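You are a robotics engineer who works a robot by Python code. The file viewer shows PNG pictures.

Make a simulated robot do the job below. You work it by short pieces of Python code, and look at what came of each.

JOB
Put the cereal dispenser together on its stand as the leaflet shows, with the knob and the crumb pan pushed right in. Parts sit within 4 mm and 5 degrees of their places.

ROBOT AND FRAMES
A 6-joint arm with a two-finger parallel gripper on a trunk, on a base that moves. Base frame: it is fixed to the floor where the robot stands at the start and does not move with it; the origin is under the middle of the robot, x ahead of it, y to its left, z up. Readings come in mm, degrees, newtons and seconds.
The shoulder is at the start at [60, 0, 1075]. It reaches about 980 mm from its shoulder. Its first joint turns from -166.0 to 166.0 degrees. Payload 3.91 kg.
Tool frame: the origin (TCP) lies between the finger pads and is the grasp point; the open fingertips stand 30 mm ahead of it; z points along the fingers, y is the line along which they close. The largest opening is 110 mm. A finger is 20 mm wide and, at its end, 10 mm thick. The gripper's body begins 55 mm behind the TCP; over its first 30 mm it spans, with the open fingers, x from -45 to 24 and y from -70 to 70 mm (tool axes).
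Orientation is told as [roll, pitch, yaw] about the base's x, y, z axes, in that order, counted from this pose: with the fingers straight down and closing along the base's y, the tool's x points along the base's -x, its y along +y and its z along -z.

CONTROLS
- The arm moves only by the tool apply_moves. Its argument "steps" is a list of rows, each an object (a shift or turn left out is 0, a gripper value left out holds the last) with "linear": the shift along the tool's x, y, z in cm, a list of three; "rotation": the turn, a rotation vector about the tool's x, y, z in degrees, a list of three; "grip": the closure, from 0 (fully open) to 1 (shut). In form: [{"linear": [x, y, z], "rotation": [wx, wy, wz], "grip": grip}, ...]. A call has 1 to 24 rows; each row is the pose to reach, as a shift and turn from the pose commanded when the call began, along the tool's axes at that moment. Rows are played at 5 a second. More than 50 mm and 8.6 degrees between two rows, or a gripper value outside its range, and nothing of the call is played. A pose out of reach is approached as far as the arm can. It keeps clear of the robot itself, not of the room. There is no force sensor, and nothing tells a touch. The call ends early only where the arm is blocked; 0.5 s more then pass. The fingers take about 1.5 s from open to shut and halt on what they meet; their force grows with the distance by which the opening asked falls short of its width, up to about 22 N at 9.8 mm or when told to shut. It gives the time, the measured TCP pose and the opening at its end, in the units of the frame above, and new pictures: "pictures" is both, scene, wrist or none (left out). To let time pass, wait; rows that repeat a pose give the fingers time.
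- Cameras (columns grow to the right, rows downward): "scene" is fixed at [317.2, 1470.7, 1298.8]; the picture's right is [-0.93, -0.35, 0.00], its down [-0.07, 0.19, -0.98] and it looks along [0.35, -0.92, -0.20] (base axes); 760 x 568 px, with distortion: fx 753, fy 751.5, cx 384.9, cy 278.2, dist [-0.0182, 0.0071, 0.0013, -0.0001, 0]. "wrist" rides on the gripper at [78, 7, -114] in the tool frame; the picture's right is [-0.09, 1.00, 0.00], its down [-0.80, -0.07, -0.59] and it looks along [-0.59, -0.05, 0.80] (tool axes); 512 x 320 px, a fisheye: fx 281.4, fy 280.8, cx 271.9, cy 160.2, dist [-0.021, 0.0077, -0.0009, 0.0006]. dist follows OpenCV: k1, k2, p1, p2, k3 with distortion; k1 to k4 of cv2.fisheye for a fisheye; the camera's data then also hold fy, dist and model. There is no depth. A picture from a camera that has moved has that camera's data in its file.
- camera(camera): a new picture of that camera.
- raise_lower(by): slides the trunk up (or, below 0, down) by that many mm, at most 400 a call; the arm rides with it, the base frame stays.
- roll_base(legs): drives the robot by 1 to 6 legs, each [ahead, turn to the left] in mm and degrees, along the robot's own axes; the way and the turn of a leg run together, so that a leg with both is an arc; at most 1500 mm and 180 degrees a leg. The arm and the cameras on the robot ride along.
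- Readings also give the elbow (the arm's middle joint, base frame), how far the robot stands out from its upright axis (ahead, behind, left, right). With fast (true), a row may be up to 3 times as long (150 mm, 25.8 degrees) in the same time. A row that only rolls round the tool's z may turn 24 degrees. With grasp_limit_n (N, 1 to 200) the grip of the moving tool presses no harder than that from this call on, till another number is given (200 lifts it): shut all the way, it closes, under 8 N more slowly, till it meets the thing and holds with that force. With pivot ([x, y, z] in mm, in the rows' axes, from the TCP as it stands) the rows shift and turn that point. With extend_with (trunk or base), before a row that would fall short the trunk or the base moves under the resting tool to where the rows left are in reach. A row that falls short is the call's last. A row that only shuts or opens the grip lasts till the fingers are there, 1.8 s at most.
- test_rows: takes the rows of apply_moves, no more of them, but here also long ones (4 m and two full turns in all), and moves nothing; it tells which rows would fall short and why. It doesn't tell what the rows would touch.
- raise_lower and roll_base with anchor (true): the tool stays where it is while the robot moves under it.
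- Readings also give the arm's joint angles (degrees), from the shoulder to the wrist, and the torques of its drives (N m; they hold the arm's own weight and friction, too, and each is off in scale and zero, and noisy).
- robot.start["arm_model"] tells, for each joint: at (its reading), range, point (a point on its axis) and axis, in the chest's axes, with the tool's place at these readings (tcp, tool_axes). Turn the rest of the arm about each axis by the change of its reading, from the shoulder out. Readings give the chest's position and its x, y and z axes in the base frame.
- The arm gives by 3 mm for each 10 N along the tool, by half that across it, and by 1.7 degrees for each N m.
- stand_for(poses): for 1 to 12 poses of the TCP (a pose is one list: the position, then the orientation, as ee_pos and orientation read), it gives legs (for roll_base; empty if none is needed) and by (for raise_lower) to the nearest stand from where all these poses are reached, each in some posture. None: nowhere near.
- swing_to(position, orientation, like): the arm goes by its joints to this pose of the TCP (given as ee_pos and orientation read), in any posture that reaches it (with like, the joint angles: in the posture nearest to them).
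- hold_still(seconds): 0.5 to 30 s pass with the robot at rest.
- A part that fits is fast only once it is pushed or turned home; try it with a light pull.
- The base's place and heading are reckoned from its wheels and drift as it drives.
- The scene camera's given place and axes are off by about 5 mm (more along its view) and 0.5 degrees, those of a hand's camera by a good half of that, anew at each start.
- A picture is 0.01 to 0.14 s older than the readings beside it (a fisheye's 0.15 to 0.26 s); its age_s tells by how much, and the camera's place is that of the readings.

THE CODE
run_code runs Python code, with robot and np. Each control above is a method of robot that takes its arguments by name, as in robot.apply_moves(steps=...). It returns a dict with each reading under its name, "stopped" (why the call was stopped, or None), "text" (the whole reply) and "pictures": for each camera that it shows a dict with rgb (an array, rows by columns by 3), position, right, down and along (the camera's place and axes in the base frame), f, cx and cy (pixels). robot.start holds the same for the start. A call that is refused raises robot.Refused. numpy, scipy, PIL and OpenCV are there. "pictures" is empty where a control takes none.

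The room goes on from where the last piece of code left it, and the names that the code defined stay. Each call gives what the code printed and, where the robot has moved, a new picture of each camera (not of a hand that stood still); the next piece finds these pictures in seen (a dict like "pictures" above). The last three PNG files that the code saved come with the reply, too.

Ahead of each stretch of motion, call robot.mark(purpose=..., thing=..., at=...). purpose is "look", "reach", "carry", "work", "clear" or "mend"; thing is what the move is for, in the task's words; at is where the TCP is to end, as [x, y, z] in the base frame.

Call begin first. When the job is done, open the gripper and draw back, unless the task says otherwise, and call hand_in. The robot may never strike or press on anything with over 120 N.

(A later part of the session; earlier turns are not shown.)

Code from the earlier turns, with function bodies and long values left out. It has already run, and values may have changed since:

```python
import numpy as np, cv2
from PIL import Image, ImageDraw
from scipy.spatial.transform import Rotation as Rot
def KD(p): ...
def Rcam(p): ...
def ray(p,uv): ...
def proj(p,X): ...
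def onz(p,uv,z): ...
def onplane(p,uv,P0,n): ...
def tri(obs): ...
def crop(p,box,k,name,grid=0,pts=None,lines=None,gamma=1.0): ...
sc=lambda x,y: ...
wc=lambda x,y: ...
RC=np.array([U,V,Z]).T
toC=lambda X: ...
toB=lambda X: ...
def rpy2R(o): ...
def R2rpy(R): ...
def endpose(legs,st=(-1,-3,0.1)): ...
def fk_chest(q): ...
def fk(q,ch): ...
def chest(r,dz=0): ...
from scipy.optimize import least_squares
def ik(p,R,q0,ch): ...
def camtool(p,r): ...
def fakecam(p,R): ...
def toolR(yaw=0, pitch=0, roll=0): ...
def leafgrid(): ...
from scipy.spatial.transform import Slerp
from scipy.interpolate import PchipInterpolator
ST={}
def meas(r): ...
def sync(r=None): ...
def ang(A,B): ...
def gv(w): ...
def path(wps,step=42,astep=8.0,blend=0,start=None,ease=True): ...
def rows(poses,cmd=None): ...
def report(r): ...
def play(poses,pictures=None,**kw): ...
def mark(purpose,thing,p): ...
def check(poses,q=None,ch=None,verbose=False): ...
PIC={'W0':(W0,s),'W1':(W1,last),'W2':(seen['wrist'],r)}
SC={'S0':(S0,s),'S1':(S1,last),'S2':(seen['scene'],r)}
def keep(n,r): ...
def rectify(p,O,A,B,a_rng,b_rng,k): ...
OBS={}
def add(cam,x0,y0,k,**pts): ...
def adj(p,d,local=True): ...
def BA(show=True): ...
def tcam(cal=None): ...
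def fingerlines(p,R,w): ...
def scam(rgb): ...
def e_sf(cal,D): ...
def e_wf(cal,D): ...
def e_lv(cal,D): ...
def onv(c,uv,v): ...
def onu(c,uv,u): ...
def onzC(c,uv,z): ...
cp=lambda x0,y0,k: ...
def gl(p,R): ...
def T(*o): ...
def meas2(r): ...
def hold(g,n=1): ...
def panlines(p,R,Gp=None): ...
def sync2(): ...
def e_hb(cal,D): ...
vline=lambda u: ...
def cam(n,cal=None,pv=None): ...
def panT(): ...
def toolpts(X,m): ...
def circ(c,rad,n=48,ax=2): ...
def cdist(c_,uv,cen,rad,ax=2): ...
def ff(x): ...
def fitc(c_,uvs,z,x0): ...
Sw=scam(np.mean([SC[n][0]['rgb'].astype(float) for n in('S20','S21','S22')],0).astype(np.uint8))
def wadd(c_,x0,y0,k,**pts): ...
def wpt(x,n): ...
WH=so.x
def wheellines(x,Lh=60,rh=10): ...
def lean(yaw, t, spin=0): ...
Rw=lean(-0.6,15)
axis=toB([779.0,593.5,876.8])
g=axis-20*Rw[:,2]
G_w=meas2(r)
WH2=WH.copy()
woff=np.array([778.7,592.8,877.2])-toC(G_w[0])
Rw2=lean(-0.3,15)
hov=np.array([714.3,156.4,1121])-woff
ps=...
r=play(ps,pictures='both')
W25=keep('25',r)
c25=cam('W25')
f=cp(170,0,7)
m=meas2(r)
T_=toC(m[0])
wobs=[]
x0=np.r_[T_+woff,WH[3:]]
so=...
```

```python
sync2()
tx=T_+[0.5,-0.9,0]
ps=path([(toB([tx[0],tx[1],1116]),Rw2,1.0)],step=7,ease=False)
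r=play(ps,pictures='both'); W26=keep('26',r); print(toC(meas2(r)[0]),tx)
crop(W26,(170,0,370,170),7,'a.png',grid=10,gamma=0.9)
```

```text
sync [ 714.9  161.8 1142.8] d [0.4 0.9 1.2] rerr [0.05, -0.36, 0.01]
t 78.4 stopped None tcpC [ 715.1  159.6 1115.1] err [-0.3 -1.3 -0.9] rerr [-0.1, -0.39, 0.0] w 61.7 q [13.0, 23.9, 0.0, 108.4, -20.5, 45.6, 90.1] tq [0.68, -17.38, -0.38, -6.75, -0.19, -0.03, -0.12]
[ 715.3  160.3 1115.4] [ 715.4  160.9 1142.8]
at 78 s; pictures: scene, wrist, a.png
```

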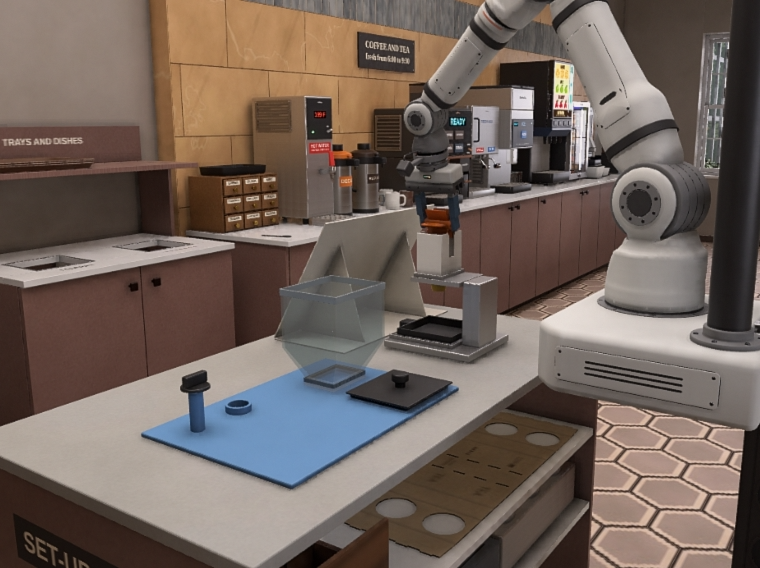

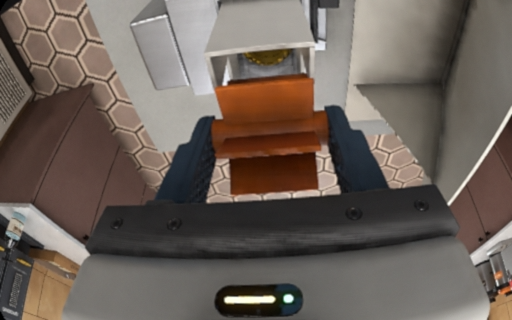

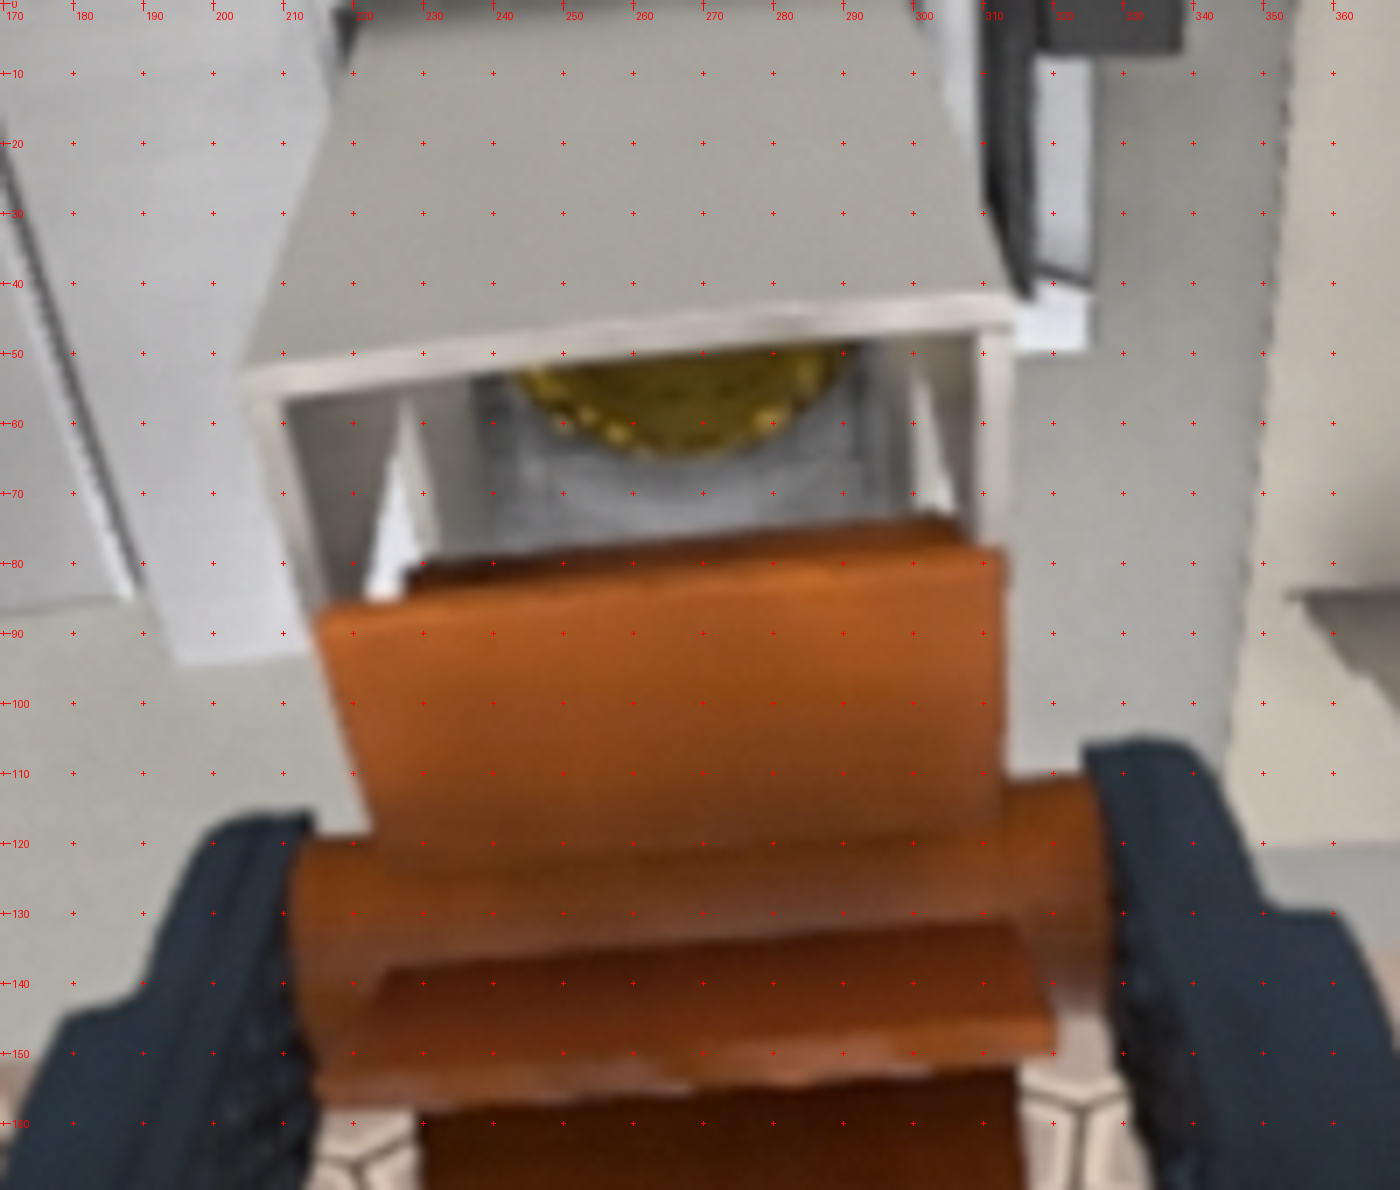

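```python
c26=cam('W26'); f=cp(170,0,7)
o=[onzC(c26,f(*u),1078.5) for u in[(240,371),(1013,291)]]; print(o,toC(meas2(r)[0]))
ps=path([(toB([715.4,161.2,1075]),Rw2,1.0,10),(toB([715.4,161.2,1060]),Rw2,1.0,5)],ease=False); ps+=ps[-1:]
r=play(ps,pictures='both'); W27=keep('27',r); print(toC(meas2(r)[0]))
crop(W27,(170,30,370,200),7,'a.png',grid=10,gamma=0.9)
crop(scam(r['pictures']['scene']['rgb']),(400,200,480,290),10,'b.png',gamma=0.8)
```

```text
[array([ 685.8,  201.6, 1078.5]), array([ 741.6,  201.4, 1078.5])] [ 715.3  160.3 1115.4]
t 80.4 stopped None tcpC [ 714.7  161.4 1061.1] err [-0.7  0.2  1.1] rerr [-0.1, -0.39, 0.0] w 61.7 q [12.9, 29.0, 0.0, 110.5, -23.5, 38.9, 94.2] tq [1.0, -17.68, -0.18, -6.59, -0.2, -0.07, -0.07]
[ 715.4  161.  1061.4]
at 80 s; pictures: scene, wrist, a.png, b.png
```

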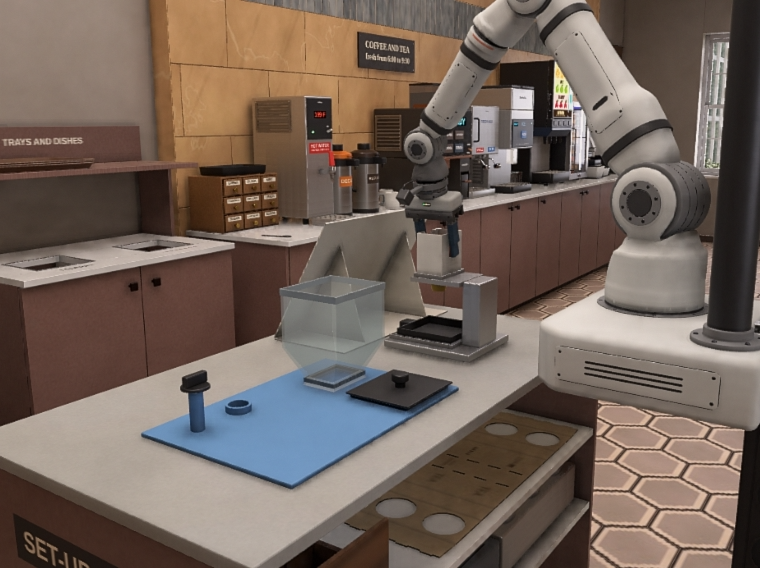

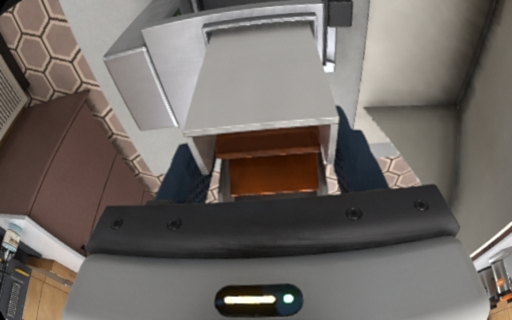

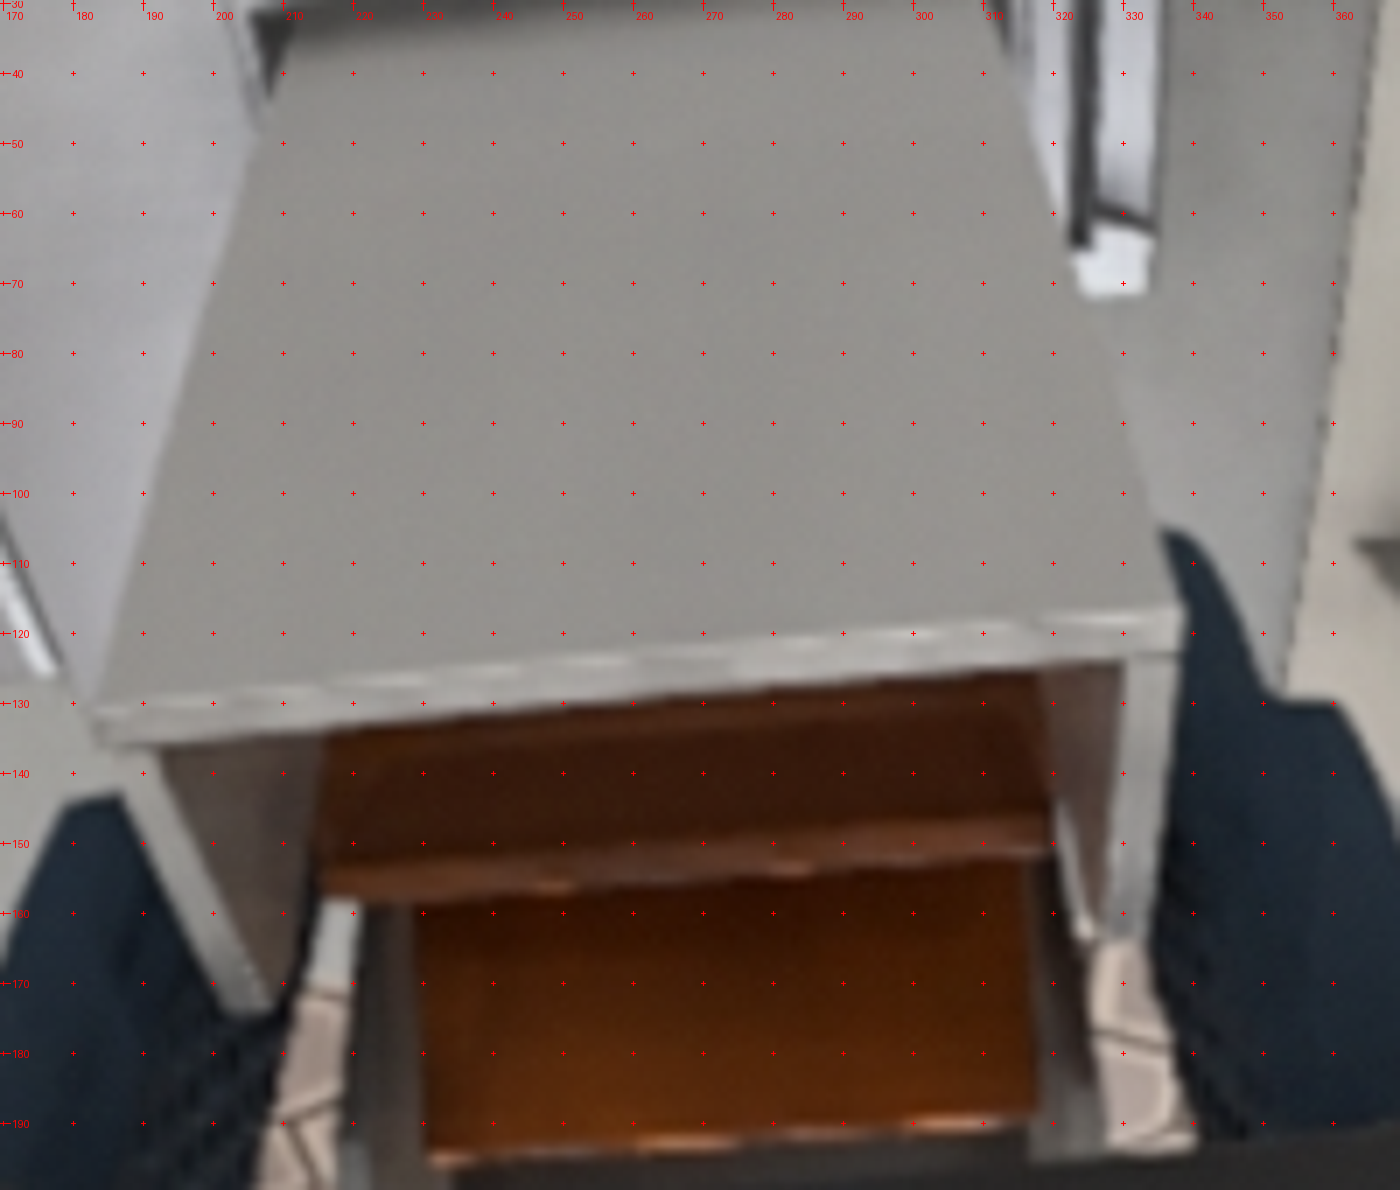

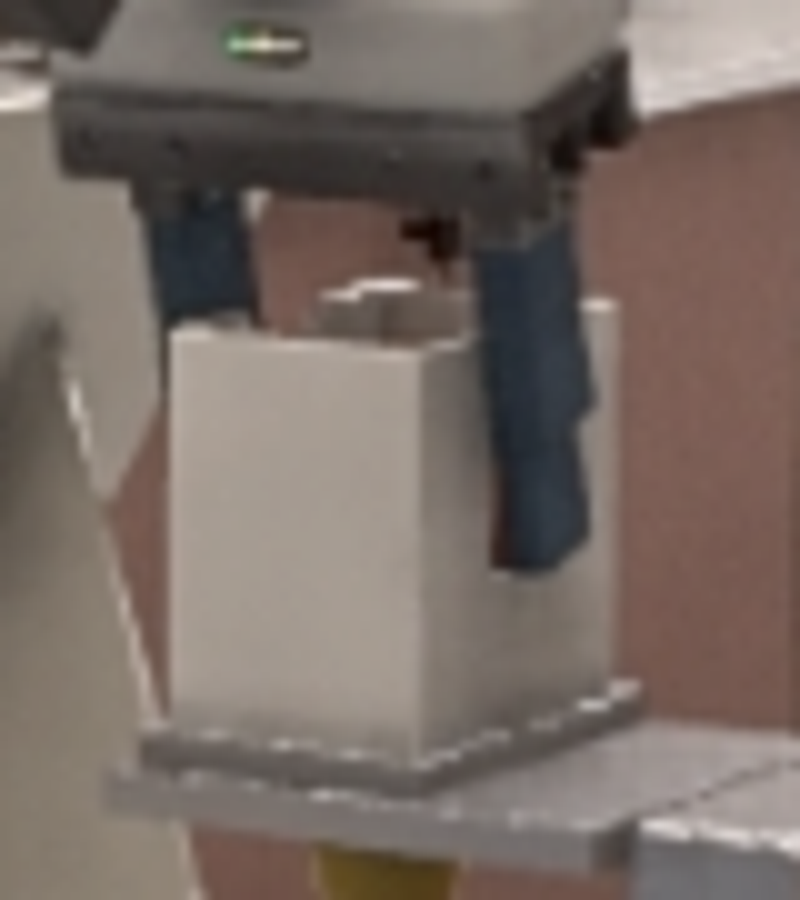

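```python
def keep(n,r):
    pw=robot.camera(camera='wrist')['pictures']['wrist']; r['pictures']['wrist']=pw
    PIC['W'+n]=(pw,r)
    if 'scene' in r['pictures']: SC['S'+n]=(r['pictures']['scene'],r)
    return pw
a=toB([715.4,161.2,1057.2])
r=play([(a,Rw2,1.0),(a,Rw2,1.0)]); print(toC(meas2(r)[0]))
```

```text
t 80.8 stopped None tcpC [ 715.   161.4 1059.8] err [-0.4  0.2  2.6] rerr [-0.2, -0.29, 0.08] w 61.7 q [12.8, 29.3, 0.0, 110.4, -23.6, 38.9, 94.3] tq [0.51, -15.98, -0.09, -5.53, -0.08, -0.19, -0.07]
[ 715.2  160.9 1059.8]
at 81 s; pictures: scene, wrist
```

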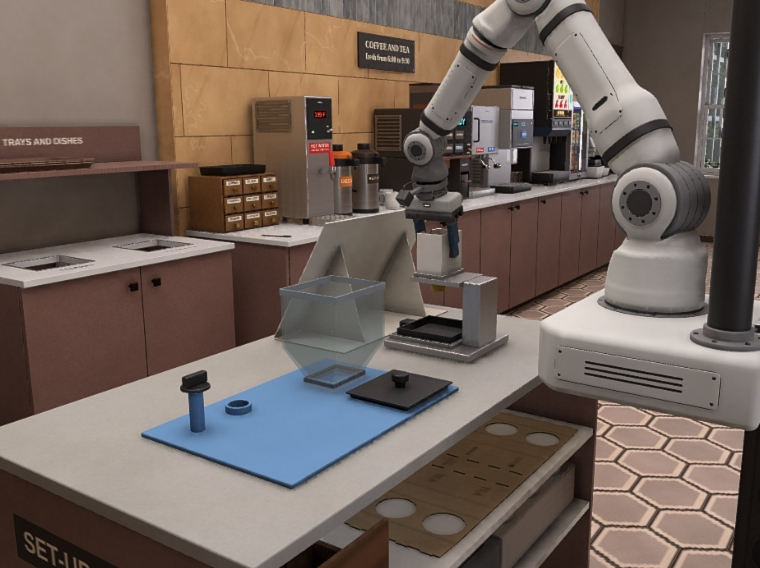

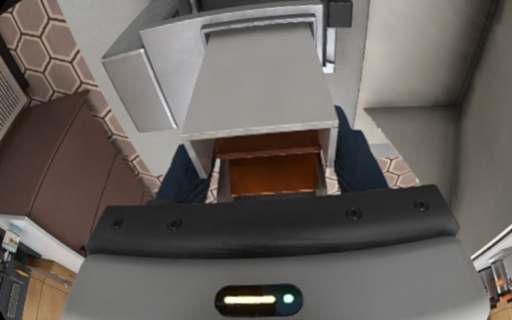

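```python
mark('clear','paddle wheel',toB([715.4,165,1140]))
ps=[(a,Rw2,gv(76))]+[(toB([715.4,v,z]),Rw2,gv(76)) for v,z in((161.2,1075),(162,1110),(165,1140))]
r=play(ps,pictures='both'); W28=keep('28',r); print(toC(meas2(r)[0]))
i1=crop(W28,(200,0,340,140),6,'a.png',grid=10,gamma=0.8); i2=crop(scam(r['pictures']['scene']['rgb']),(405,215,475,285),12,'b.png',gamma=0.8)
Image.fromarray(np.hstack([np.array(i1),np.array(i2)])).save('a.png')
i1=crop(cam('W14'),(390,80,490,180),8,'b.png',grid=10,gamma=0.5); i2=crop(cam('W18'),(65,70,145,150),10,'b.png',grid=10,gamma=0.5)
Image.fromarray(np.hstack([np.array(i1),np.array(i2)])).save('b.png')
i1=crop(cam('W19'),(10,115,110,215),8,'c.png',grid=10,gamma=0.5); i2=crop(Sw,(175,362,215,402),20,'c.png',grid=5,gamma=0.5)
Image.fromarray(np.hstack([np.array(i1),np.array(i2)])).save('c.png')
```

```text
t 82.7 stopped None tcpC [ 714.9  163.  1140.6] err [-0.5 -2.   0.6] rerr [-0.2, -0.29, 0.08] w 75.9 q [12.6, 21.7, 0.0, 107.1, -19.5, 49.1, 88.8] tq [0.99, -16.92, -0.19, -7.25, -0.02, 0.09, -0.18]
[ 714.3  162.8 1141.2]
at 83 s; pictures: scene, wrist, a.png, b.png, c.png
```

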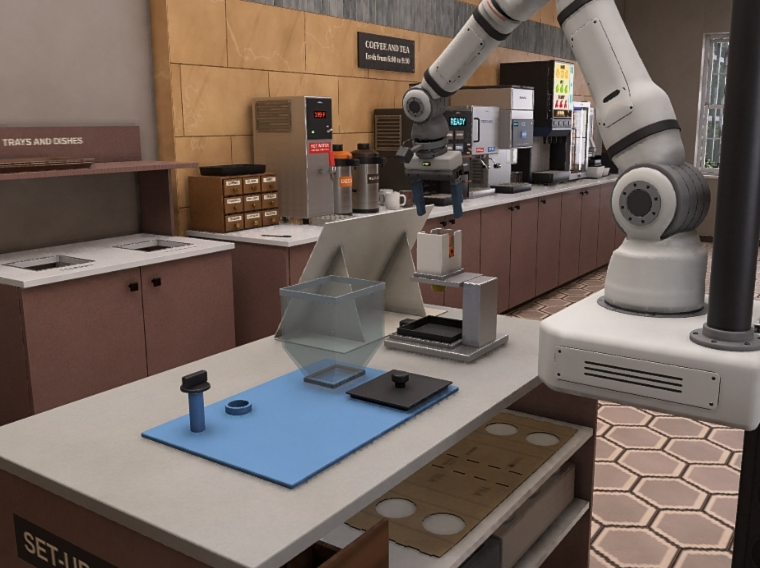

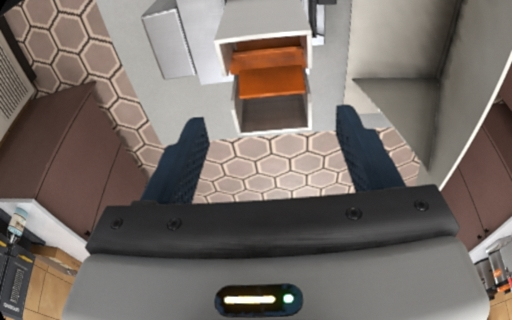

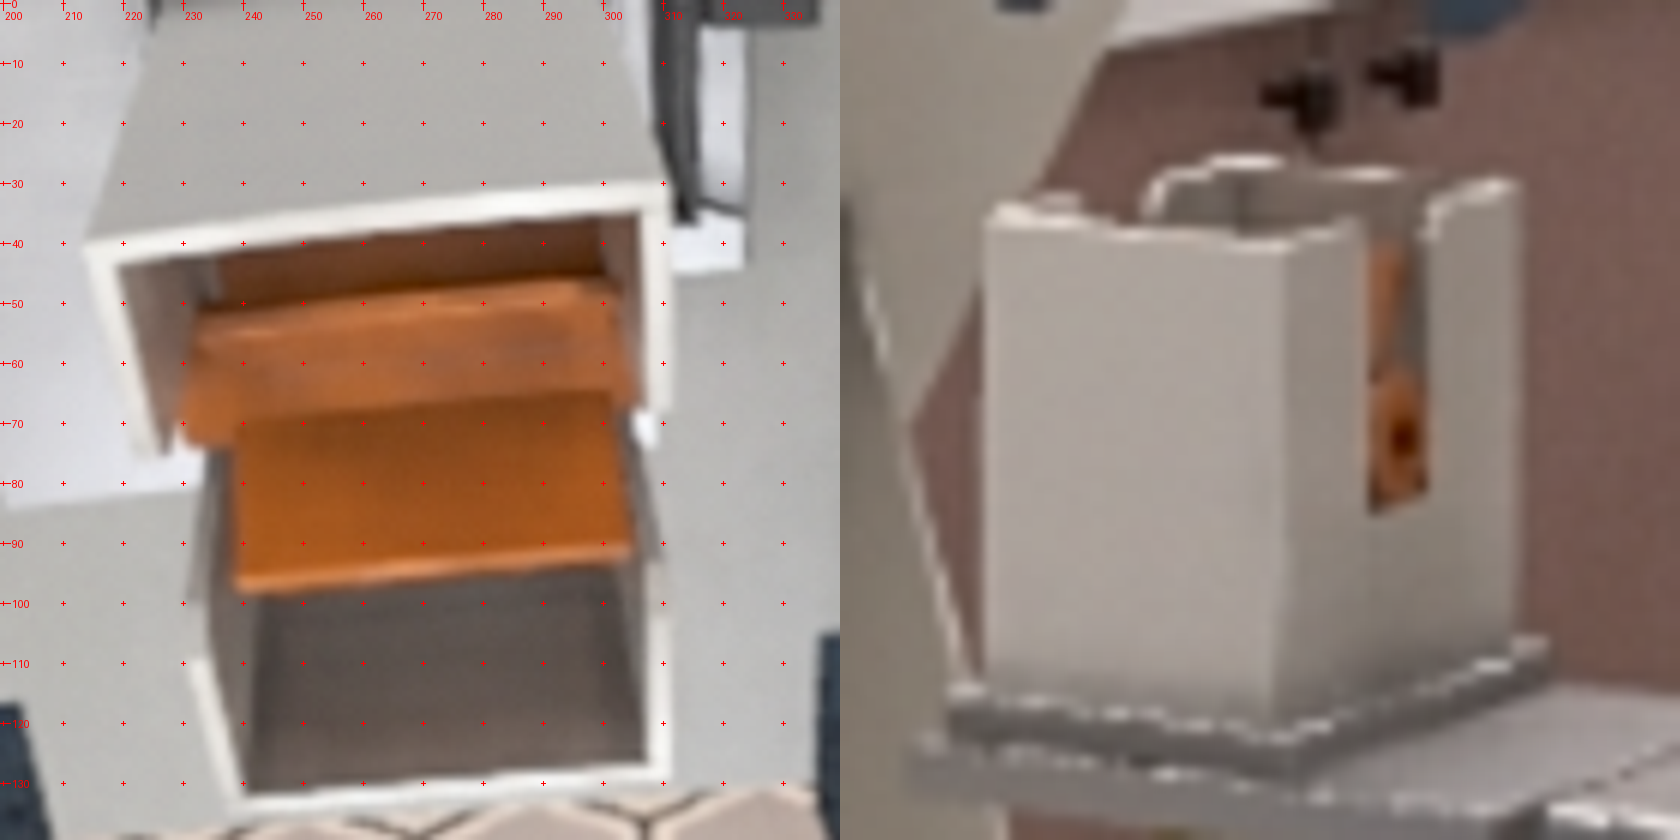

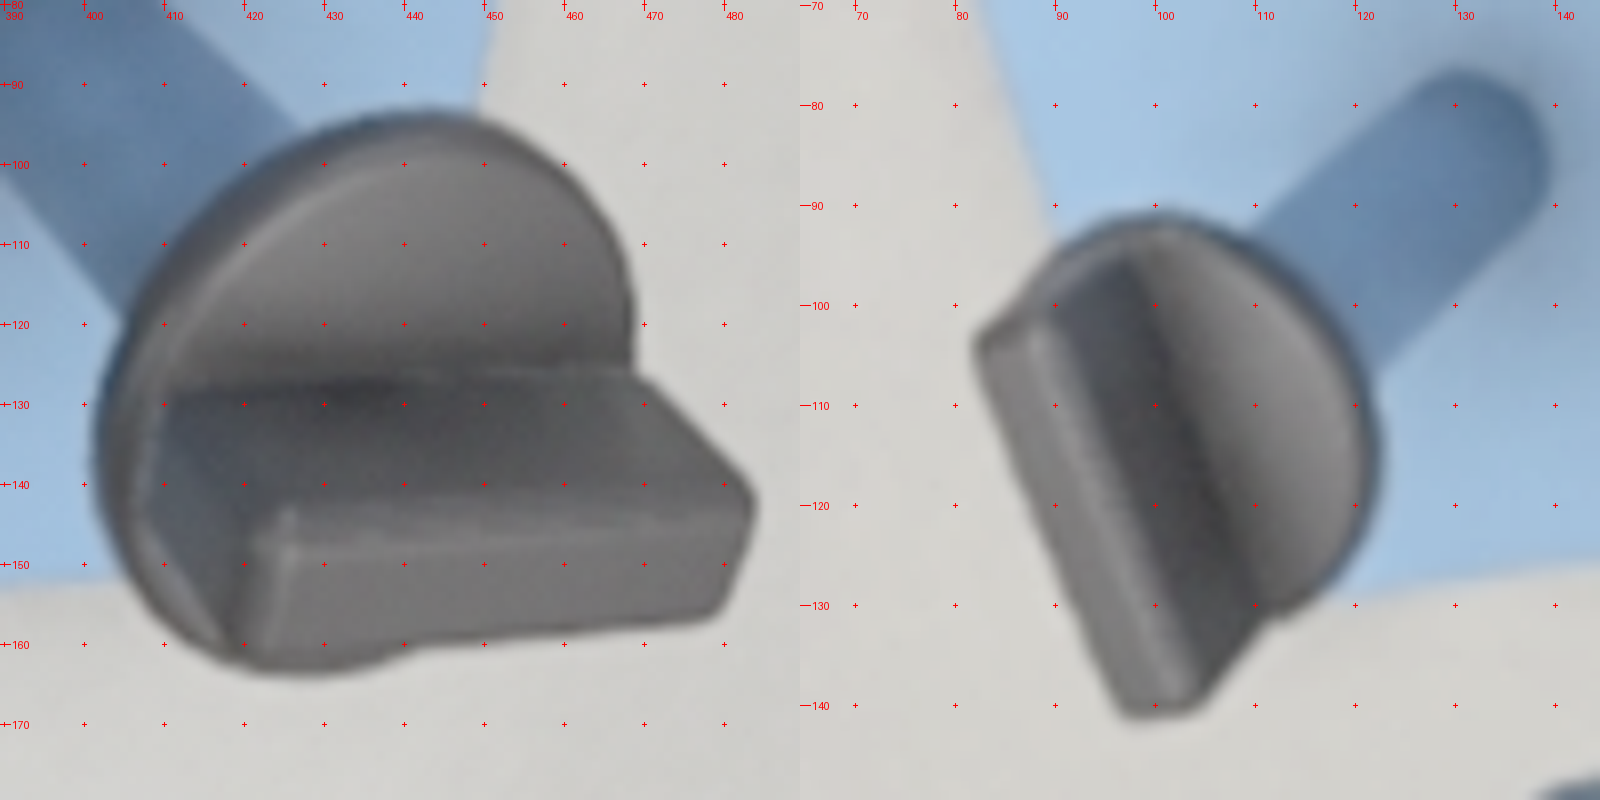

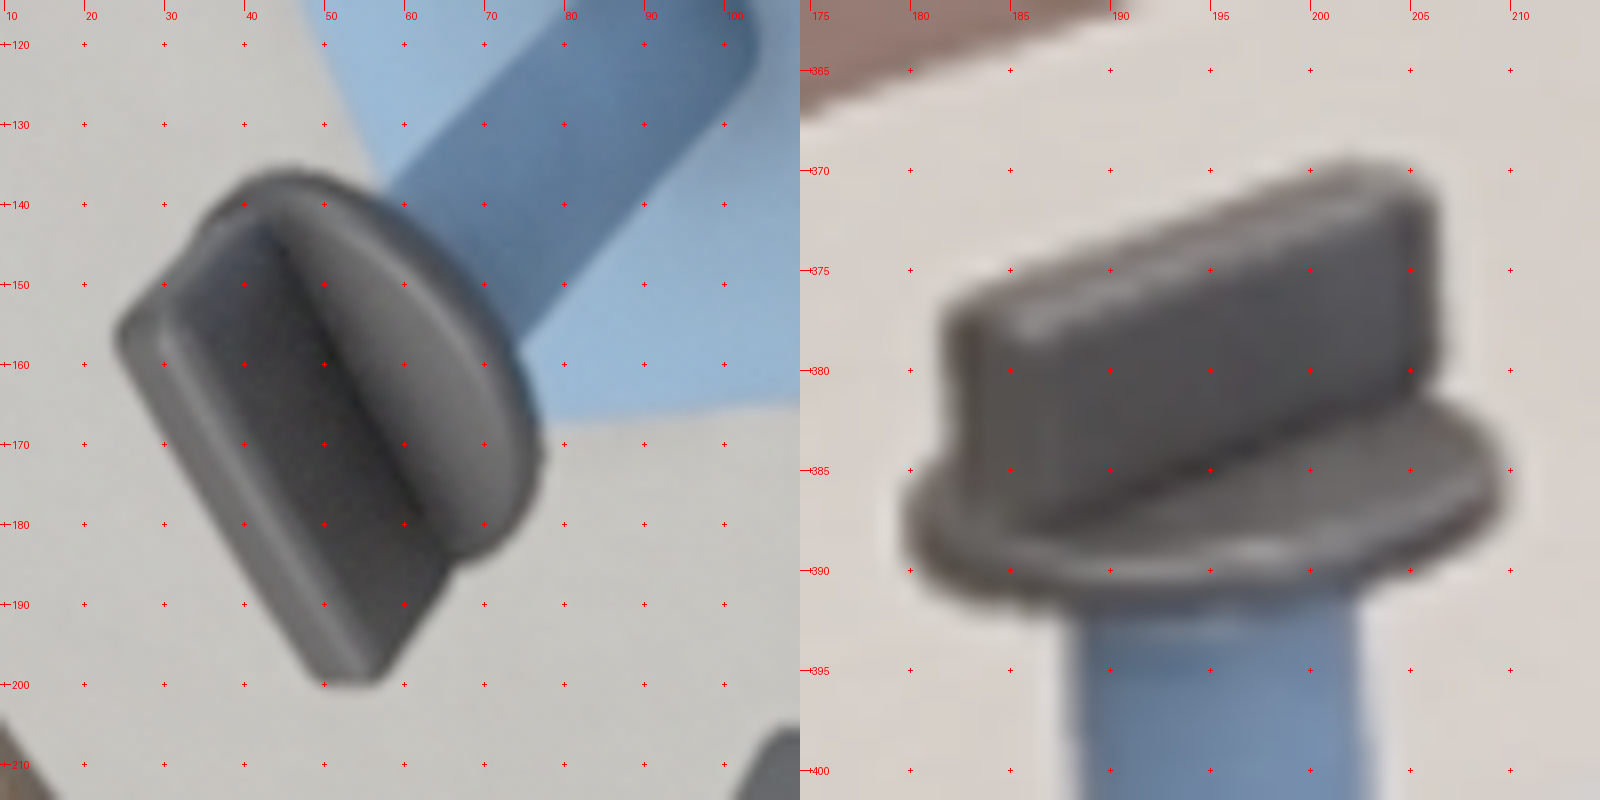

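```python
from scipy.spatial import ConvexHull
def darkcontour(c_,box,seed,thr,k=4):
    im=cv2.resize(c_['rgb'][box[1]:box[3],box[0]:box[2]],None,fx=k,fy=k,interpolation=cv2.INTER_CUBIC).astype(float)
    msk=((im.max(2)<thr)&(im[...,2]-im[...,0]<14)).astype(np.uint8)
    msk=cv2.morphologyEx(msk,cv2.MORPH_OPEN,np.ones((5,5),np.uint8))
    cs,_=cv2.findContours(msk,cv2.RETR_EXTERNAL,cv2.CHAIN_APPROX_NONE); c=max(cs,key=cv2.contourArea)[:,0,:]
    return (c[::12]+.5)/k-.5+np.array(box[:2])
def sdpoly(P,Q):
    h=ConvexHull(P); eq=h.equations; return (Q@eq[:,:2].T+eq[:,2]).max(1)
sph=np.array([[np.cos(a)*np.cos(b),np.sin(a)*np.cos(b),np.sin(b)] for a in np.linspace(0,2*np.pi,12,endpoint=False) for b in np.linspace(-1.57,1.57,7)])
def knobparts(x):
    # local: origin at disc underside centre, z along the axis toward the bar, y along the bar
    R_,t_,L_,W_,H_=x; rr=1.5; t=np.linspace(0,2*np.pi,48,endpoint=False)
    disc=np.concatenate([np.c_[(R_-rr+rr*np.cos(b))*np.cos(t),(R_-rr+rr*np.cos(b))*np.sin(t),0*t+(t_-rr if b>0 else rr)+rr*np.sin(b)] for b in(-1.57,-.8,-.01,.01,.8,1.57)])
    rb=2.5; bar=np.concatenate([np.array([a*(W_/2-rb),b*(L_/2-rb),z])+rb*sph for a in(-1,1) for b in(-1,1) for z in(t_,H_-rb)])
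    return disc,bar
KV=[(cam('W14'),(395,85,490,170),105),(cam('W18'),(75,85,130,148),105),(cam('W19'),(15,128,85,205),105),(cam('W13'),(360,55,440,125),105),(Sw,(176,366,214,396),115)]
KC=[darkcontour(c_,b,None,t) for c_,b,t in KV]
def kres(x):
    Rz=Rot.from_euler('zyx',x[3:6],degrees=True); out=[]
    d,b=knobparts(x[6:]); d=toB(Rz.apply(d)+x[:3]); b=toB(Rz.apply(b)+x[:3])
    for (c_,_,_),Q in zip(KV,KC): out.append(np.minimum(sdpoly(proj(c_,d),Q),sdpoly(proj(c_,b),Q)))
    return np.concatenate(out+[x[4:6]/0.5])
so=least_squares(kres,[779,768,912,0,0,0,23,5,44,11,24],loss='soft_l1',f_scale=.5); KN=so.x; print(np.round(KN,1).tolist(),so.fun.std())
Rz=Rot.from_euler('zyx',KN[3:6],degrees=True); ims=[]
for (c_,b,_),Q in zip(KV,KC):
    im=crop(c_,b,5,'a.png',gamma=.6); dr=ImageDraw.Draw(im)
    for part in knobparts(KN[6:]):
        P=proj(c_,toB(Rz.apply(part)+KN[:3])); h=P[ConvexHull(P).vertices]; h=(np.r_[h,h[:1]]+.5-np.array(b[:2]))*5; dr.line([tuple(p) for p in h],fill=(0,255,0))
    for p in (Q+.5-np.array(b[:2]))*5: dr.point(tuple(p),fill=(255,0,0))
    ims.append(im)
im=Image.new('RGB',(sum(i.width for i in ims),430)); x=0
for i in ims: im.paste(i,(x,0)); x+=i.width
im.save('a.png')
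c28=cam('W28'); wobs=[]; wadd(c28,200,0,6,ul_n=(197,328),ul_f=(616,290),ur_n=(235,587),ur_f=(633,549))
so=least_squares(lambda x:np.r_[np.concatenate([proj(c28,wpt(np.r_[x,WH[5:]],n))[0]-uv for c_,n,uv in wobs]),(x[2]-1039.2)/.5,(x[1]-156.7)/.7],[715,156.5,1039,0,0]); print(so.x,so.fun)
f=cp(200,0,6); print([onzC(c28,f(*u),1078.5) for u in[(84,243),(673,181),(671,777),(231,815)]])
```

```text
[777.5, 769.5, 913.6, 0.2, 0.3, 0.0, 21.4, 4.3, 40.9, 10.7, 22.6] 0.8342959479830085
[ 714.9  156.8 1039.1   -0.1  -10.6] [-0.9 -0.1  0.7 -0.5  0.3  0.1 -0.1  0.7 -0.3  0.1]
[array([ 685. ,  198. , 1078.5]), array([ 742.9,  198.2, 1078.5]), array([ 742.4,  114.6, 1078.5]), array([ 685.2,  114.3, 1078.5])]
at 83 s; pictures: a.png
```

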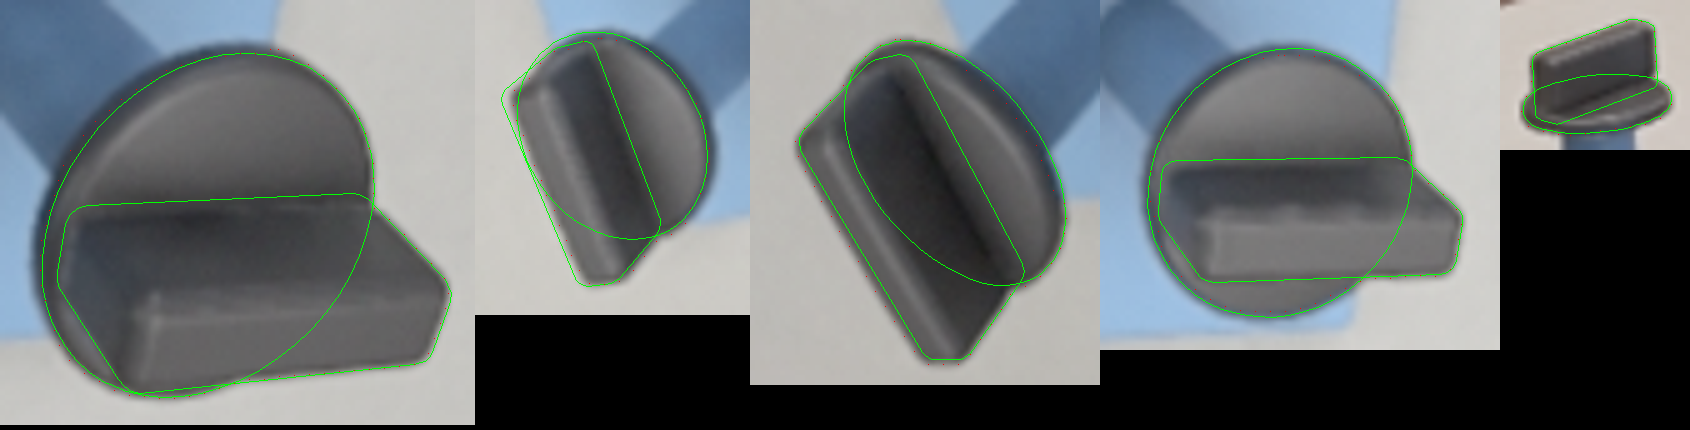

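```python
ch=chest(r); q_now=np.array(r['joint angles'])
def RCols(x,z):
    z=np.array(z,float); z/=np.linalg.norm(z); x=np.array(x,float); x-=z*(x@z); x/=np.linalg.norm(x)
    return RC@np.array([x,np.cross(z,x),z]).T
def sols(p,R):
    out=[]
    for j5 in(-140,-50,0,50,140):
        for j6 in(-70,70):
            for j7 in(-150,-50,50,150):
                q,e=ik(p,R,[-20,45,0,90,j5,j6,j7],ch)
                if e<.5 and not any(np.abs(q-o).max()<2 for o in out): out.append(q)
    return out
Rk=RCols([0,0,1],[1,0,0]); pk=toB([777.5-18,769.3,929.5])
print('pick',*sols(pk,Rk),sep='\n')
print('pre',*sols(pk-60*Rk[:,2],Rk),sep='\n')
print('lift',*sols(pk+[0,0,90],Rk),sep='\n')
for roll in(0,-10,10):
    Ri=RC@Rot.from_euler('x',roll,degrees=True).as_matrix()@RC.T@RCols([1,0,0],[0,0,-1])
    print('ins',roll,*sols(toB([830,156,1057]),Ri),*sols(toB([762,156,1057]),Ri),sep='\n')
print(q_now)
```

```text
pick
[ -55.    72.1    0.    90.5 -125.2   79.8  -14.1]
[-55.   72.1   0.   90.5  54.8 -79.8 165.9]
pre
[ -60.5   70.5    0.    97.3 -120.4   83.7  -10.6]
[-60.5  70.4   0.   97.3  59.6 -83.7 169.4]
lift
[ -55.    60.4    0.    97.9 -124.5   77.3  -17.8]
[-55.   60.4   0.   97.9  55.5 -77.3 162.2]
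ins
0
[ 15.4  43.2   0.   83.    0.   53.7 163.2]
[ 17.4  35.4   0.   98.    0.   46.6 161.1]
ins
-10
ins
10
[ 18.5  44.9   0.   80.3  11.   58.7 154. ]
[ 20.8  37.1   0.   95.4  11.8  51.9 150.1]
[ 12.6  21.7   0.  107.1 -19.5  49.1  88.8]
at 83 s; pictures: none, as the robot has not moved
```

```python
def boxpts(lo,hi,st=8):
    g=[np.linspace(lo[i],hi[i],max(2,int((hi[i]-lo[i])/st)+1)) for i in range(3)]
    P=np.array(np.meshgrid(*g)).reshape(3,-1).T; return P[np.any((P==lo)|(P==hi),1)]
def grip_pts(w):
    t=np.linspace(0,2*np.pi,16,endpoint=False)
    P=[boxpts([-10,w/2,-55],[10,w/2+14,30]),boxpts([-10,-w/2-14,-55],[10,-w/2,30]),boxpts([-24,-58,-102],[24,58,-55]),boxpts([-45,-30,-102],[-24,30,-55]),boxpts([36,-8,-143],[105,22,-106])]
    P+=[np.c_[38*np.cos(t),38*np.sin(t),0*t+z] for z in(-110,-130,-150,-170)]; P+=[np.array([0,0,-205])+50*sph]
    return np.concatenate(P)
OB=dict(counter=([450,-110,0],[1045,1000,847]),hopper=([678,411,846],[797,554,1022]),lid=([547,398,846],[671,542,884]),standtop=([600,105,980],[754,210,998]),housing=([685,114,990],[744,199,1079]),standbase=([596,66,840],[805,247,880]),column=([600,118,840],[640,198,990]),knob=([755,747,846],[800,792,936]))
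def clear(p,R,w,held=None,skip=(),q=None,ch_=None):
    P=grip_pts(w); P=P if held is None else np.r_[P,held]
    X=toC(P@R.T+p); out={}
    for n,(lo,hi) in OB.items():
        if n not in skip: out[n]=np.linalg.norm(np.maximum(np.maximum(np.array(lo)-X,X-np.array(hi)),0),axis=1).min()
    a=np.array([877.5,1103]); b=np.array([1022,843]); d=b-a; Y=X[:,[0,2]]; t=np.clip((Y-a)@d/(d@d),0,1)
    out['leaflet']=np.hypot(np.linalg.norm(Y-a-t[:,None]*d,axis=1),np.maximum(np.maximum(-94-X[:,1],X[:,1]-326),0)).min()
    n=min(out,key=out.get); return n,round(float(out[n]),1)
def jpath(qs,ch_,grips,step=42,astep=8.0,ease=True):
    qs=np.array(qs); u=np.r_[0,np.cumsum(np.linalg.norm(np.diff(qs,axis=0)*[2,2,0,1.5,1,1,1],axis=1))]; u/=u[-1]
    sp=PchipInterpolator(u,qs); ss=np.linspace(0,1,300); F=[fk(sp(x),ch_)[:2] for x in ss]
    L=np.r_[0,np.cumsum([max(np.linalg.norm(F[i+1][0]-F[i][0])/step,ang(F[i][1],F[i+1][1])/astep) for i in range(299)])]
    n=int(np.ceil(L[-1])); w=np.ones(n+1); w[0]=w[-1]=.5; ts=np.interp(np.cumsum(w)/w.sum()*L[-1],L,ss)
    return [(*fk(sp(x),ch_)[:2],float(np.interp(x,u,grips))) for x in ts]
sync2()
q0,_=ik(*ST['cmd'],q_now,ch)
pre=toB([700,769.3,1040]); qp,e=ik(pre,Rk,[-60,60,0,97,-120,80,-15],ch); print(qp,e)
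qm=(q0+qp)/2; pm,Rm,_=fk(qm,ch); print(toC(pm),toC(Rm[:,2]))
ps=jpath([q0,qp],ch,[gv(76),gv(64)])
for p,R,g in ps: print(toC(p),toC(R[:,2]),clear(p,R,110*(1-g)))
check(ps); print(robot.test_rows(steps=rows(ps))['text'] if len(ps)<=24 else len(ps))
ch2=chest(r,-110)
for roll in(0,-10):
    Ri=RC@Rot.from_euler('x',roll,degrees=True).as_matrix()@RC.T@RCols([1,0,0],[0,0,-1])
    print([ik(toB([u,158,1057]),Ri,[16,40,0,90,0,60,160],ch2) for u in(830,762)])
print(ik(pk,Rk,qp,ch2))
```

```text
sync [ 714.3  162.8 1141.2] d [-1.1 -2.2  1.2] rerr [-0.07, -0.22, 0.06]
[ -60.4   55.7    0.   105.7 -119.7   80.6  -16.1] 2.70344969060297e-13
[ 780.2  373.5 1082.3] [ 0.3 -0.8 -0.5]
[ 715.6  168.1 1137.8] [-0.  -0.3 -1. ] ('housing', 27.5)
[ 718.4  178.8 1131.5] [-0.  -0.3 -0.9] ('housing', 19.6)
[ 721.2  189.4 1125.7] [-0.  -0.4 -0.9] ('housing', 12.7)
[ 724.3  200.  1120.4] [-0.1 -0.4 -0.9] ('housing', 13.8)
[ 727.7  210.8 1115.5] [-0.1 -0.4 -0.9] ('housing', 16.9)
[ 731.2  221.6 1111. ] [-0.1 -0.5 -0.9] ('housing', 15.6)
[ 735.1  232.8 1106.9] [-0.  -0.5 -0.9] ('housing', 14.8)
[ 739.2  244.3 1103.1] [-0.  -0.6 -0.8] ('housing', 16.6)
[ 743.6  256.3 1099.8] [-0.  -0.6 -0.8] ('housing', 21.4)
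[ 748.2  268.9 1096.7] [ 0.  -0.6 -0.8] ('housing', 28.3)
[ 753.   282.1 1094. ] [ 0.  -0.7 -0.7] ('housing', 36.7)
[ 758.   296.  1091.5] [ 0.1 -0.7 -0.7] ('housing', 47.9)
[ 763.   310.8 1089.2] [ 0.1 -0.7 -0.7] ('housing', 63.2)
[ 767.9  326.5 1087.1] [ 0.2 -0.8 -0.6] ('hopper', 53.7)
[ 772.8  343.3 1085.2] [ 0.2 -0.8 -0.6] ('hopper', 41.4)
[ 777.4  361.1 1083.4] [ 0.3 -0.8 -0.6] ('hopper', 29.9)
[ 781.6  380.  1081.7] [ 0.3 -0.8 -0.5] ('hopper', 19.2)
[ 785.3  400.2 1080. ] [ 0.4 -0.8 -0.5] ('hopper', 9.4)
[ 788.4  421.5 1078.3] [ 0.5 -0.8 -0.4] ('hopper', 0.9)
[ 790.7  444.  1076.5] [ 0.5 -0.8 -0.4] ('hopper', 0.0)
[ 791.9  467.8 1074.7] [ 0.6 -0.7 -0.4] ('hopper', 0.1)
[ 792.   492.8 1072.7] [ 0.6 -0.7 -0.3] ('hopper', 0.6)
[ 790.7  518.9 1070.6] [ 0.7 -0.7 -0.3] ('hopper', 1.4)
[ 787.9  546.  1068.3] [ 0.8 -0.6 -0.2] ('hopper', 2.4)
[ 783.4  574.1 1065.6] [ 0.8 -0.5 -0.2] ('hopper', 3.5)
[ 776.9  603.1 1062.7] [ 0.9 -0.5 -0.2] ('hopper', 7.1)
[ 768.4  632.8 1059.5] [ 0.9 -0.4 -0.1] ('hopper', 32.0)
[ 757.6  662.9 1055.9] [ 0.9 -0.3 -0.1] ('hopper', 60.0)
[ 744.4  693.4 1051.9] [ 1.  -0.2 -0.1] ('hopper', 90.1)
[ 728.6  723.9 1047.5] [ 1.  -0.1 -0. ] ('knob', 104.8)
[ 710.2  754.3 1042.6] [ 1. -0. -0.] ('knob', 98.6)
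[ 700.   769.3 1040. ] [ 1. -0.  0.] ('knob', 97.7)
rows 32 worst ik 0.0 max jump 3.7 q end [ -60.4   55.7    0.   105.7 -119.7   80.6  -16.1]
32
[(array([ 15.2,  36.3,   0. ,  77.2,   0. ,  66.5, 163.3]), np.float64(3.866376460915656e-13)), (array([ 17.2,  27.3,   0. ,  92.5,   0. ,  60.2, 161.3]), np.float64(2.982543428570611e-13))]
[(array([ 12. ,  35.1,   0. ,  79.8, -10.9,  63.2, 171.3]), np.float64(4.280707298405116e-13)), (array([ 13.7,  26.1,   0. ,  94.9, -11.5,  56.9, 171. ]), np.float64(2.2050111156753615e-13))]
(array([ -55. ,   57.9,    0. ,   99.1, -124.2,   76.6,  -18.9]), np.float64(1.743170687683154e-13))
at 83 s; pictures: none, as the robot has not moved
```

```python
pre=toB([700,769.3,1090])
def trial(ps,q=None,ch_=None,held=None,skip=()):
    q=q_now.copy() if q is None else q; ch_=ch_ or ch; jm=0; em=0; cl=('',999); j6=999; j7=0
    for p,R,g in ps:
        q2,e=ik(p,R,q,ch_); jm=max(jm,np.abs(q2-q).max()); em=max(em,e); q=q2; j6=min(j6,abs(q[5])); j7=max(j7,abs(q[6]))
        c=clear(p,R,110*(1-g),held,skip)
        if c[1]<cl[1]: cl=c
    print('rows',len(ps),'jump',round(jm,1),'err',round(em,1),'min j6',round(j6),'max j7',round(j7),'clear',cl,'end',q)
    return q
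ps=path([(pre,Rk,gv(64))],step=42); trial(ps)
Rs_=Slerp([0,1],Rot.from_matrix([ST['cmd'][1],Rk]))
for f_ in (0,.3,.5):
    Rv=Slerp([0,1],Rot.from_matrix([Rs_(.5).as_matrix(),Rm]))(f_).as_matrix()
    ps=path([(toB([740,450,1150]),Rv,gv(70)),(pre,Rk,gv(64))],step=42,blend=100); trial(ps)
```

```text
rows 18 jump 73.1 err 177.7 min j6 6 max j7 97 clear ('housing', 27.0) end [-34.8  42.1   0.  122.  164.   69.9   6.5]
rows 18 jump 77.8 err 177.7 min j6 8 max j7 97 clear ('housing', 30.2) end [-34.8  42.1   0.  122.  164.   69.9   6.5]
rows 24 jump 57.8 err 177.7 min j6 6 max j7 102 clear ('housing', 28.2) end [-34.8  42.1   0.  122.  164.   69.9   6.5]
rows 28 jump 80.5 err 177.7 min j6 5 max j7 108 clear ('housing', 28.0) end [-34.8  42.1   0.  122.  164.   69.9   6.5]
at 83 s; pictures: none, as the robot has not moved
```

```python
def simswing(qa,qb,ch_,w,held=None,skip=(),show=True):
    cl=[]
    for t in np.linspace(0,1,21):
        p,R,_=fk(qa+(qb-qa)*t,ch_); c=clear(p,R,w,held,skip); cl.append(c)
        if show and round(t*20)%2==0: print(round(t,2),toC(p),toC(R[:,2]),c)
    print('min',min(cl,key=lambda c:c[1]))
qp2,e=ik(pre,Rk,[-60,55,0,100,60,-80,165],ch); print(qp2,e)
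simswing(q0,qp2,ch,76)
ch2=chest(r,-160)
qs=[ik(p,Rk,qp2,ch2) for p in(toB([700,769.3,930]),pk,pk+[0,0,80],pk+[0,0,200])]; print(*qs,sep='\n')
Ri=RCols([1,0,0],[0,0,-1]); qi,e=ik(toB([825,158,1150]),Ri,[16,40,0,90,0,60,160],ch2); print(qi,e)
heldA=np.r_[boxpts([-78,-5,13],[-17,5,23]),boxpts([-17,-22,-4],[-12,22,40])]
simswing(qs[2][0],qi,ch2,41,heldA,('knob',)); simswing(qs[3][0],qi,ch2,41,heldA,('knob',))
```

```text
[-60.4  49.3   0.  108.   61.  -78.6 160.3] 4.797526592283269e-13
0.0 [ 714.3  162.8 1141.2] [-0.  -0.3 -1. ] ('housing', 31.7)
0.1 [ 773.2  248.1 1115.9] [ 0.2 -0.1 -1. ] ('housing', 37.2)
0.2 [ 817.7  336.8 1099.8] [ 0.4 -0.  -0.9] ('leaflet', 5.9)
0.3 [ 847.2  423.7 1090.9] [ 0.5  0.1 -0.8] ('hopper', 26.4)
0.4 [ 862.3  504.5 1086.8] [ 0.6  0.2 -0.7] ('hopper', 41.6)
0.5 [ 864.   576.3 1085.6] [ 0.7  0.2 -0.6] ('hopper', 56.5)
0.6 [ 853.1  637.2 1085.5] [ 0.8  0.2 -0.5] ('hopper', 72.2)
0.7 [ 830.5  686.7 1085.7] [ 0.9  0.2 -0.4] ('hopper', 94.6)
0.8 [ 797.   724.7 1086.1] [ 1.   0.1 -0.3] ('knob', 119.2)
0.9 [ 753.3  751.8 1087.3] [ 1.   0.1 -0.1] ('knob', 128.3)
1.0 [ 700.   769.3 1090. ] [ 1. -0.  0.] ('knob', 147.0)
min ('leaflet', 5.9)
(array([-60.4,  49.3,   0. , 108. ,  61. , -78.6, 160.3]), np.float64(3.737508990472982e-13))
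(array([-55. ,  51.8,   0. , 101.4,  56.6, -74.4, 157.8]), np.float64(4.0115200492703615e-13))
(array([-55. ,  42.6,   0. , 103.1,  58.6, -70.4, 151.2]), np.float64(1.3089845984279525e-13))
(array([-55. ,  30.9,   0. , 101. ,  63.7, -63.8, 138.1]), np.float64(3.658038839299664e-13))
[ 15.3  32.2   0.   61.8   0.   86.  163.2] 1.4154532360014392e-13
0.0 [ 759.5  769.3 1009.5] [ 1. -0.  0.] ('counter', 84.5)
0.1 [ 821.   760.7 1010.9] [ 1.   0.1 -0.1] ('counter', 83.4)
0.2 [ 873.7  740.2 1016.9] [ 1.   0.2 -0.2] ('counter', 88.5)
0.3 [ 916.5  706.1 1025.6] [ 0.9  0.3 -0.4] ('hopper', 76.1)
0.4 [ 948.3  657.3 1035.6] [ 0.8  0.3 -0.5] ('hopper', 69.5)
0.5 [ 967.5  594.  1046.3] [ 0.7  0.3 -0.6] ('hopper', 83.5)
0.6 [ 972.6  517.3 1058. ] [ 0.6  0.3 -0.7] ('hopper', 106.1)
0.7 [ 961.9  430.1 1072.2] [ 0.5  0.2 -0.8] ('leaflet', 48.2)
0.8 [ 933.8  336.9 1091. ] [ 0.4  0.1 -0.9] ('leaflet', 0.8)
0.9 [ 887.8  243.8 1116.4] [ 0.2  0.1 -1. ] ('leaflet', 0.1)
1.0 [ 825.  158. 1150.] [-0.  0. -1.] ('leaflet', 45.8)
min ('leaflet', 0.1)
0.0 [ 759.5  769.3 1129.5] [ 1. -0.  0.] ('hopper', 178.1)
0.1 [ 817.8  762.4 1131.3] [ 1.   0.1 -0.1] ('hopper', 166.8)
0.2 [ 867.8  742.9 1133.2] [ 1.   0.2 -0.2] ('hopper', 149.9)
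0.3 [ 908.4  709.5 1133.4] [ 0.9  0.3 -0.3] ('hopper', 135.0)
0.4 [ 938.9  661.3 1131.2] [ 0.8  0.4 -0.4] ('hopper', 123.6)
0.5 [ 957.8  598.4 1126.9] [ 0.8  0.4 -0.5] ('hopper', 133.4)
0.6 [ 963.5  522.  1122.2] [ 0.7  0.3 -0.7] ('leaflet', 125.3)
0.7 [ 954.1  434.6 1119.4] [ 0.5  0.3 -0.8] ('leaflet', 68.0)
0.8 [ 928.1  340.7 1121.5] [ 0.4  0.2 -0.9] ('leaflet', 2.6)
0.9 [ 884.7  246.2 1131. ] [ 0.2  0.1 -1. ] ('leaflet', 0.1)
1.0 [ 825.  158. 1150.] [-0.  0. -1.] ('leaflet', 45.8)
min ('leaflet', 0.1)
at 83 s; pictures: none, as the robot has not moved
```

```python
def midpose(pC,wr,ch_,q0_):
    def f(x): return fk(np.r_[x[0],x[1],0,x[2],wr],ch_)[0]-toB(pC)
    x=least_squares(f,[q0_[0],q0_[1],q0_[3]]).x; q=np.r_[x[0],x[1],0,x[2],wr]; return (*fk(q,ch_)[:2],q)
pM,RM,qM=midpose([735,390,1160],[5,25,118],ch,q0); print(qM,toC(RM[:,2]))
ps=path([(pM,RM,gv(64))],step=42); trial(ps)
simswing(qM,qp2,ch,64)
print(R2rpy(Rk), np.abs(rpy2R(np.round(R2rpy(Rk),3))-Rk).max())
```

```text
[ -6.7  12.3   0.  119.6   5.   25.  118. ] [ 0.4  0.1 -0.9]
rows 7 jump 5.9 err 0.0 min j6 25 max j7 118 clear ('housing', 31.4) end [ -6.7  12.3   0.  119.6   5.   25.  118. ]
0.0 [ 735.  390. 1160.] [ 0.4  0.1 -0.9] ('hopper', 93.8)
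0.1 [ 766.5  445.9 1151.3] [ 0.5  0.1 -0.9] ('hopper', 83.5)
0.2 [ 789.9  500.1 1144.1] [ 0.6  0.2 -0.8] ('hopper', 76.7)
0.3 [ 805.5  551.1 1137.7] [ 0.7  0.2 -0.7] ('hopper', 78.2)
0.4 [ 813.1  598.  1131.3] [ 0.8  0.2 -0.6] ('hopper', 103.9)
0.5 [ 813.   640.  1124.7] [ 0.8  0.2 -0.5] ('hopper', 106.1)
0.6 [ 805.1  676.7 1117.6] [ 0.9  0.2 -0.4] ('hopper', 109.8)
0.7 [ 789.8  707.9 1110.2] [ 0.9  0.2 -0.3] ('hopper', 125.3)
0.8 [ 767.   733.5 1102.9] [ 1.   0.1 -0.2] ('hopper', 136.1)
0.9 [ 737.   753.9 1096. ] [ 1.   0.1 -0.1] ('knob', 143.7)
1.0 [ 700.   769.3 1090. ] [ 1. -0.  0.] ('knob', 146.4)
min ('hopper', 74.3)
solution.py:74: UserWarning: Gimbal lock detected. Setting third angle to zero since it is not possible to uniquely determine all angles.
[-166.4   90.     0. ] 2.220446049250313e-16
at 83 s; pictures: none, as the robot has not moved
```

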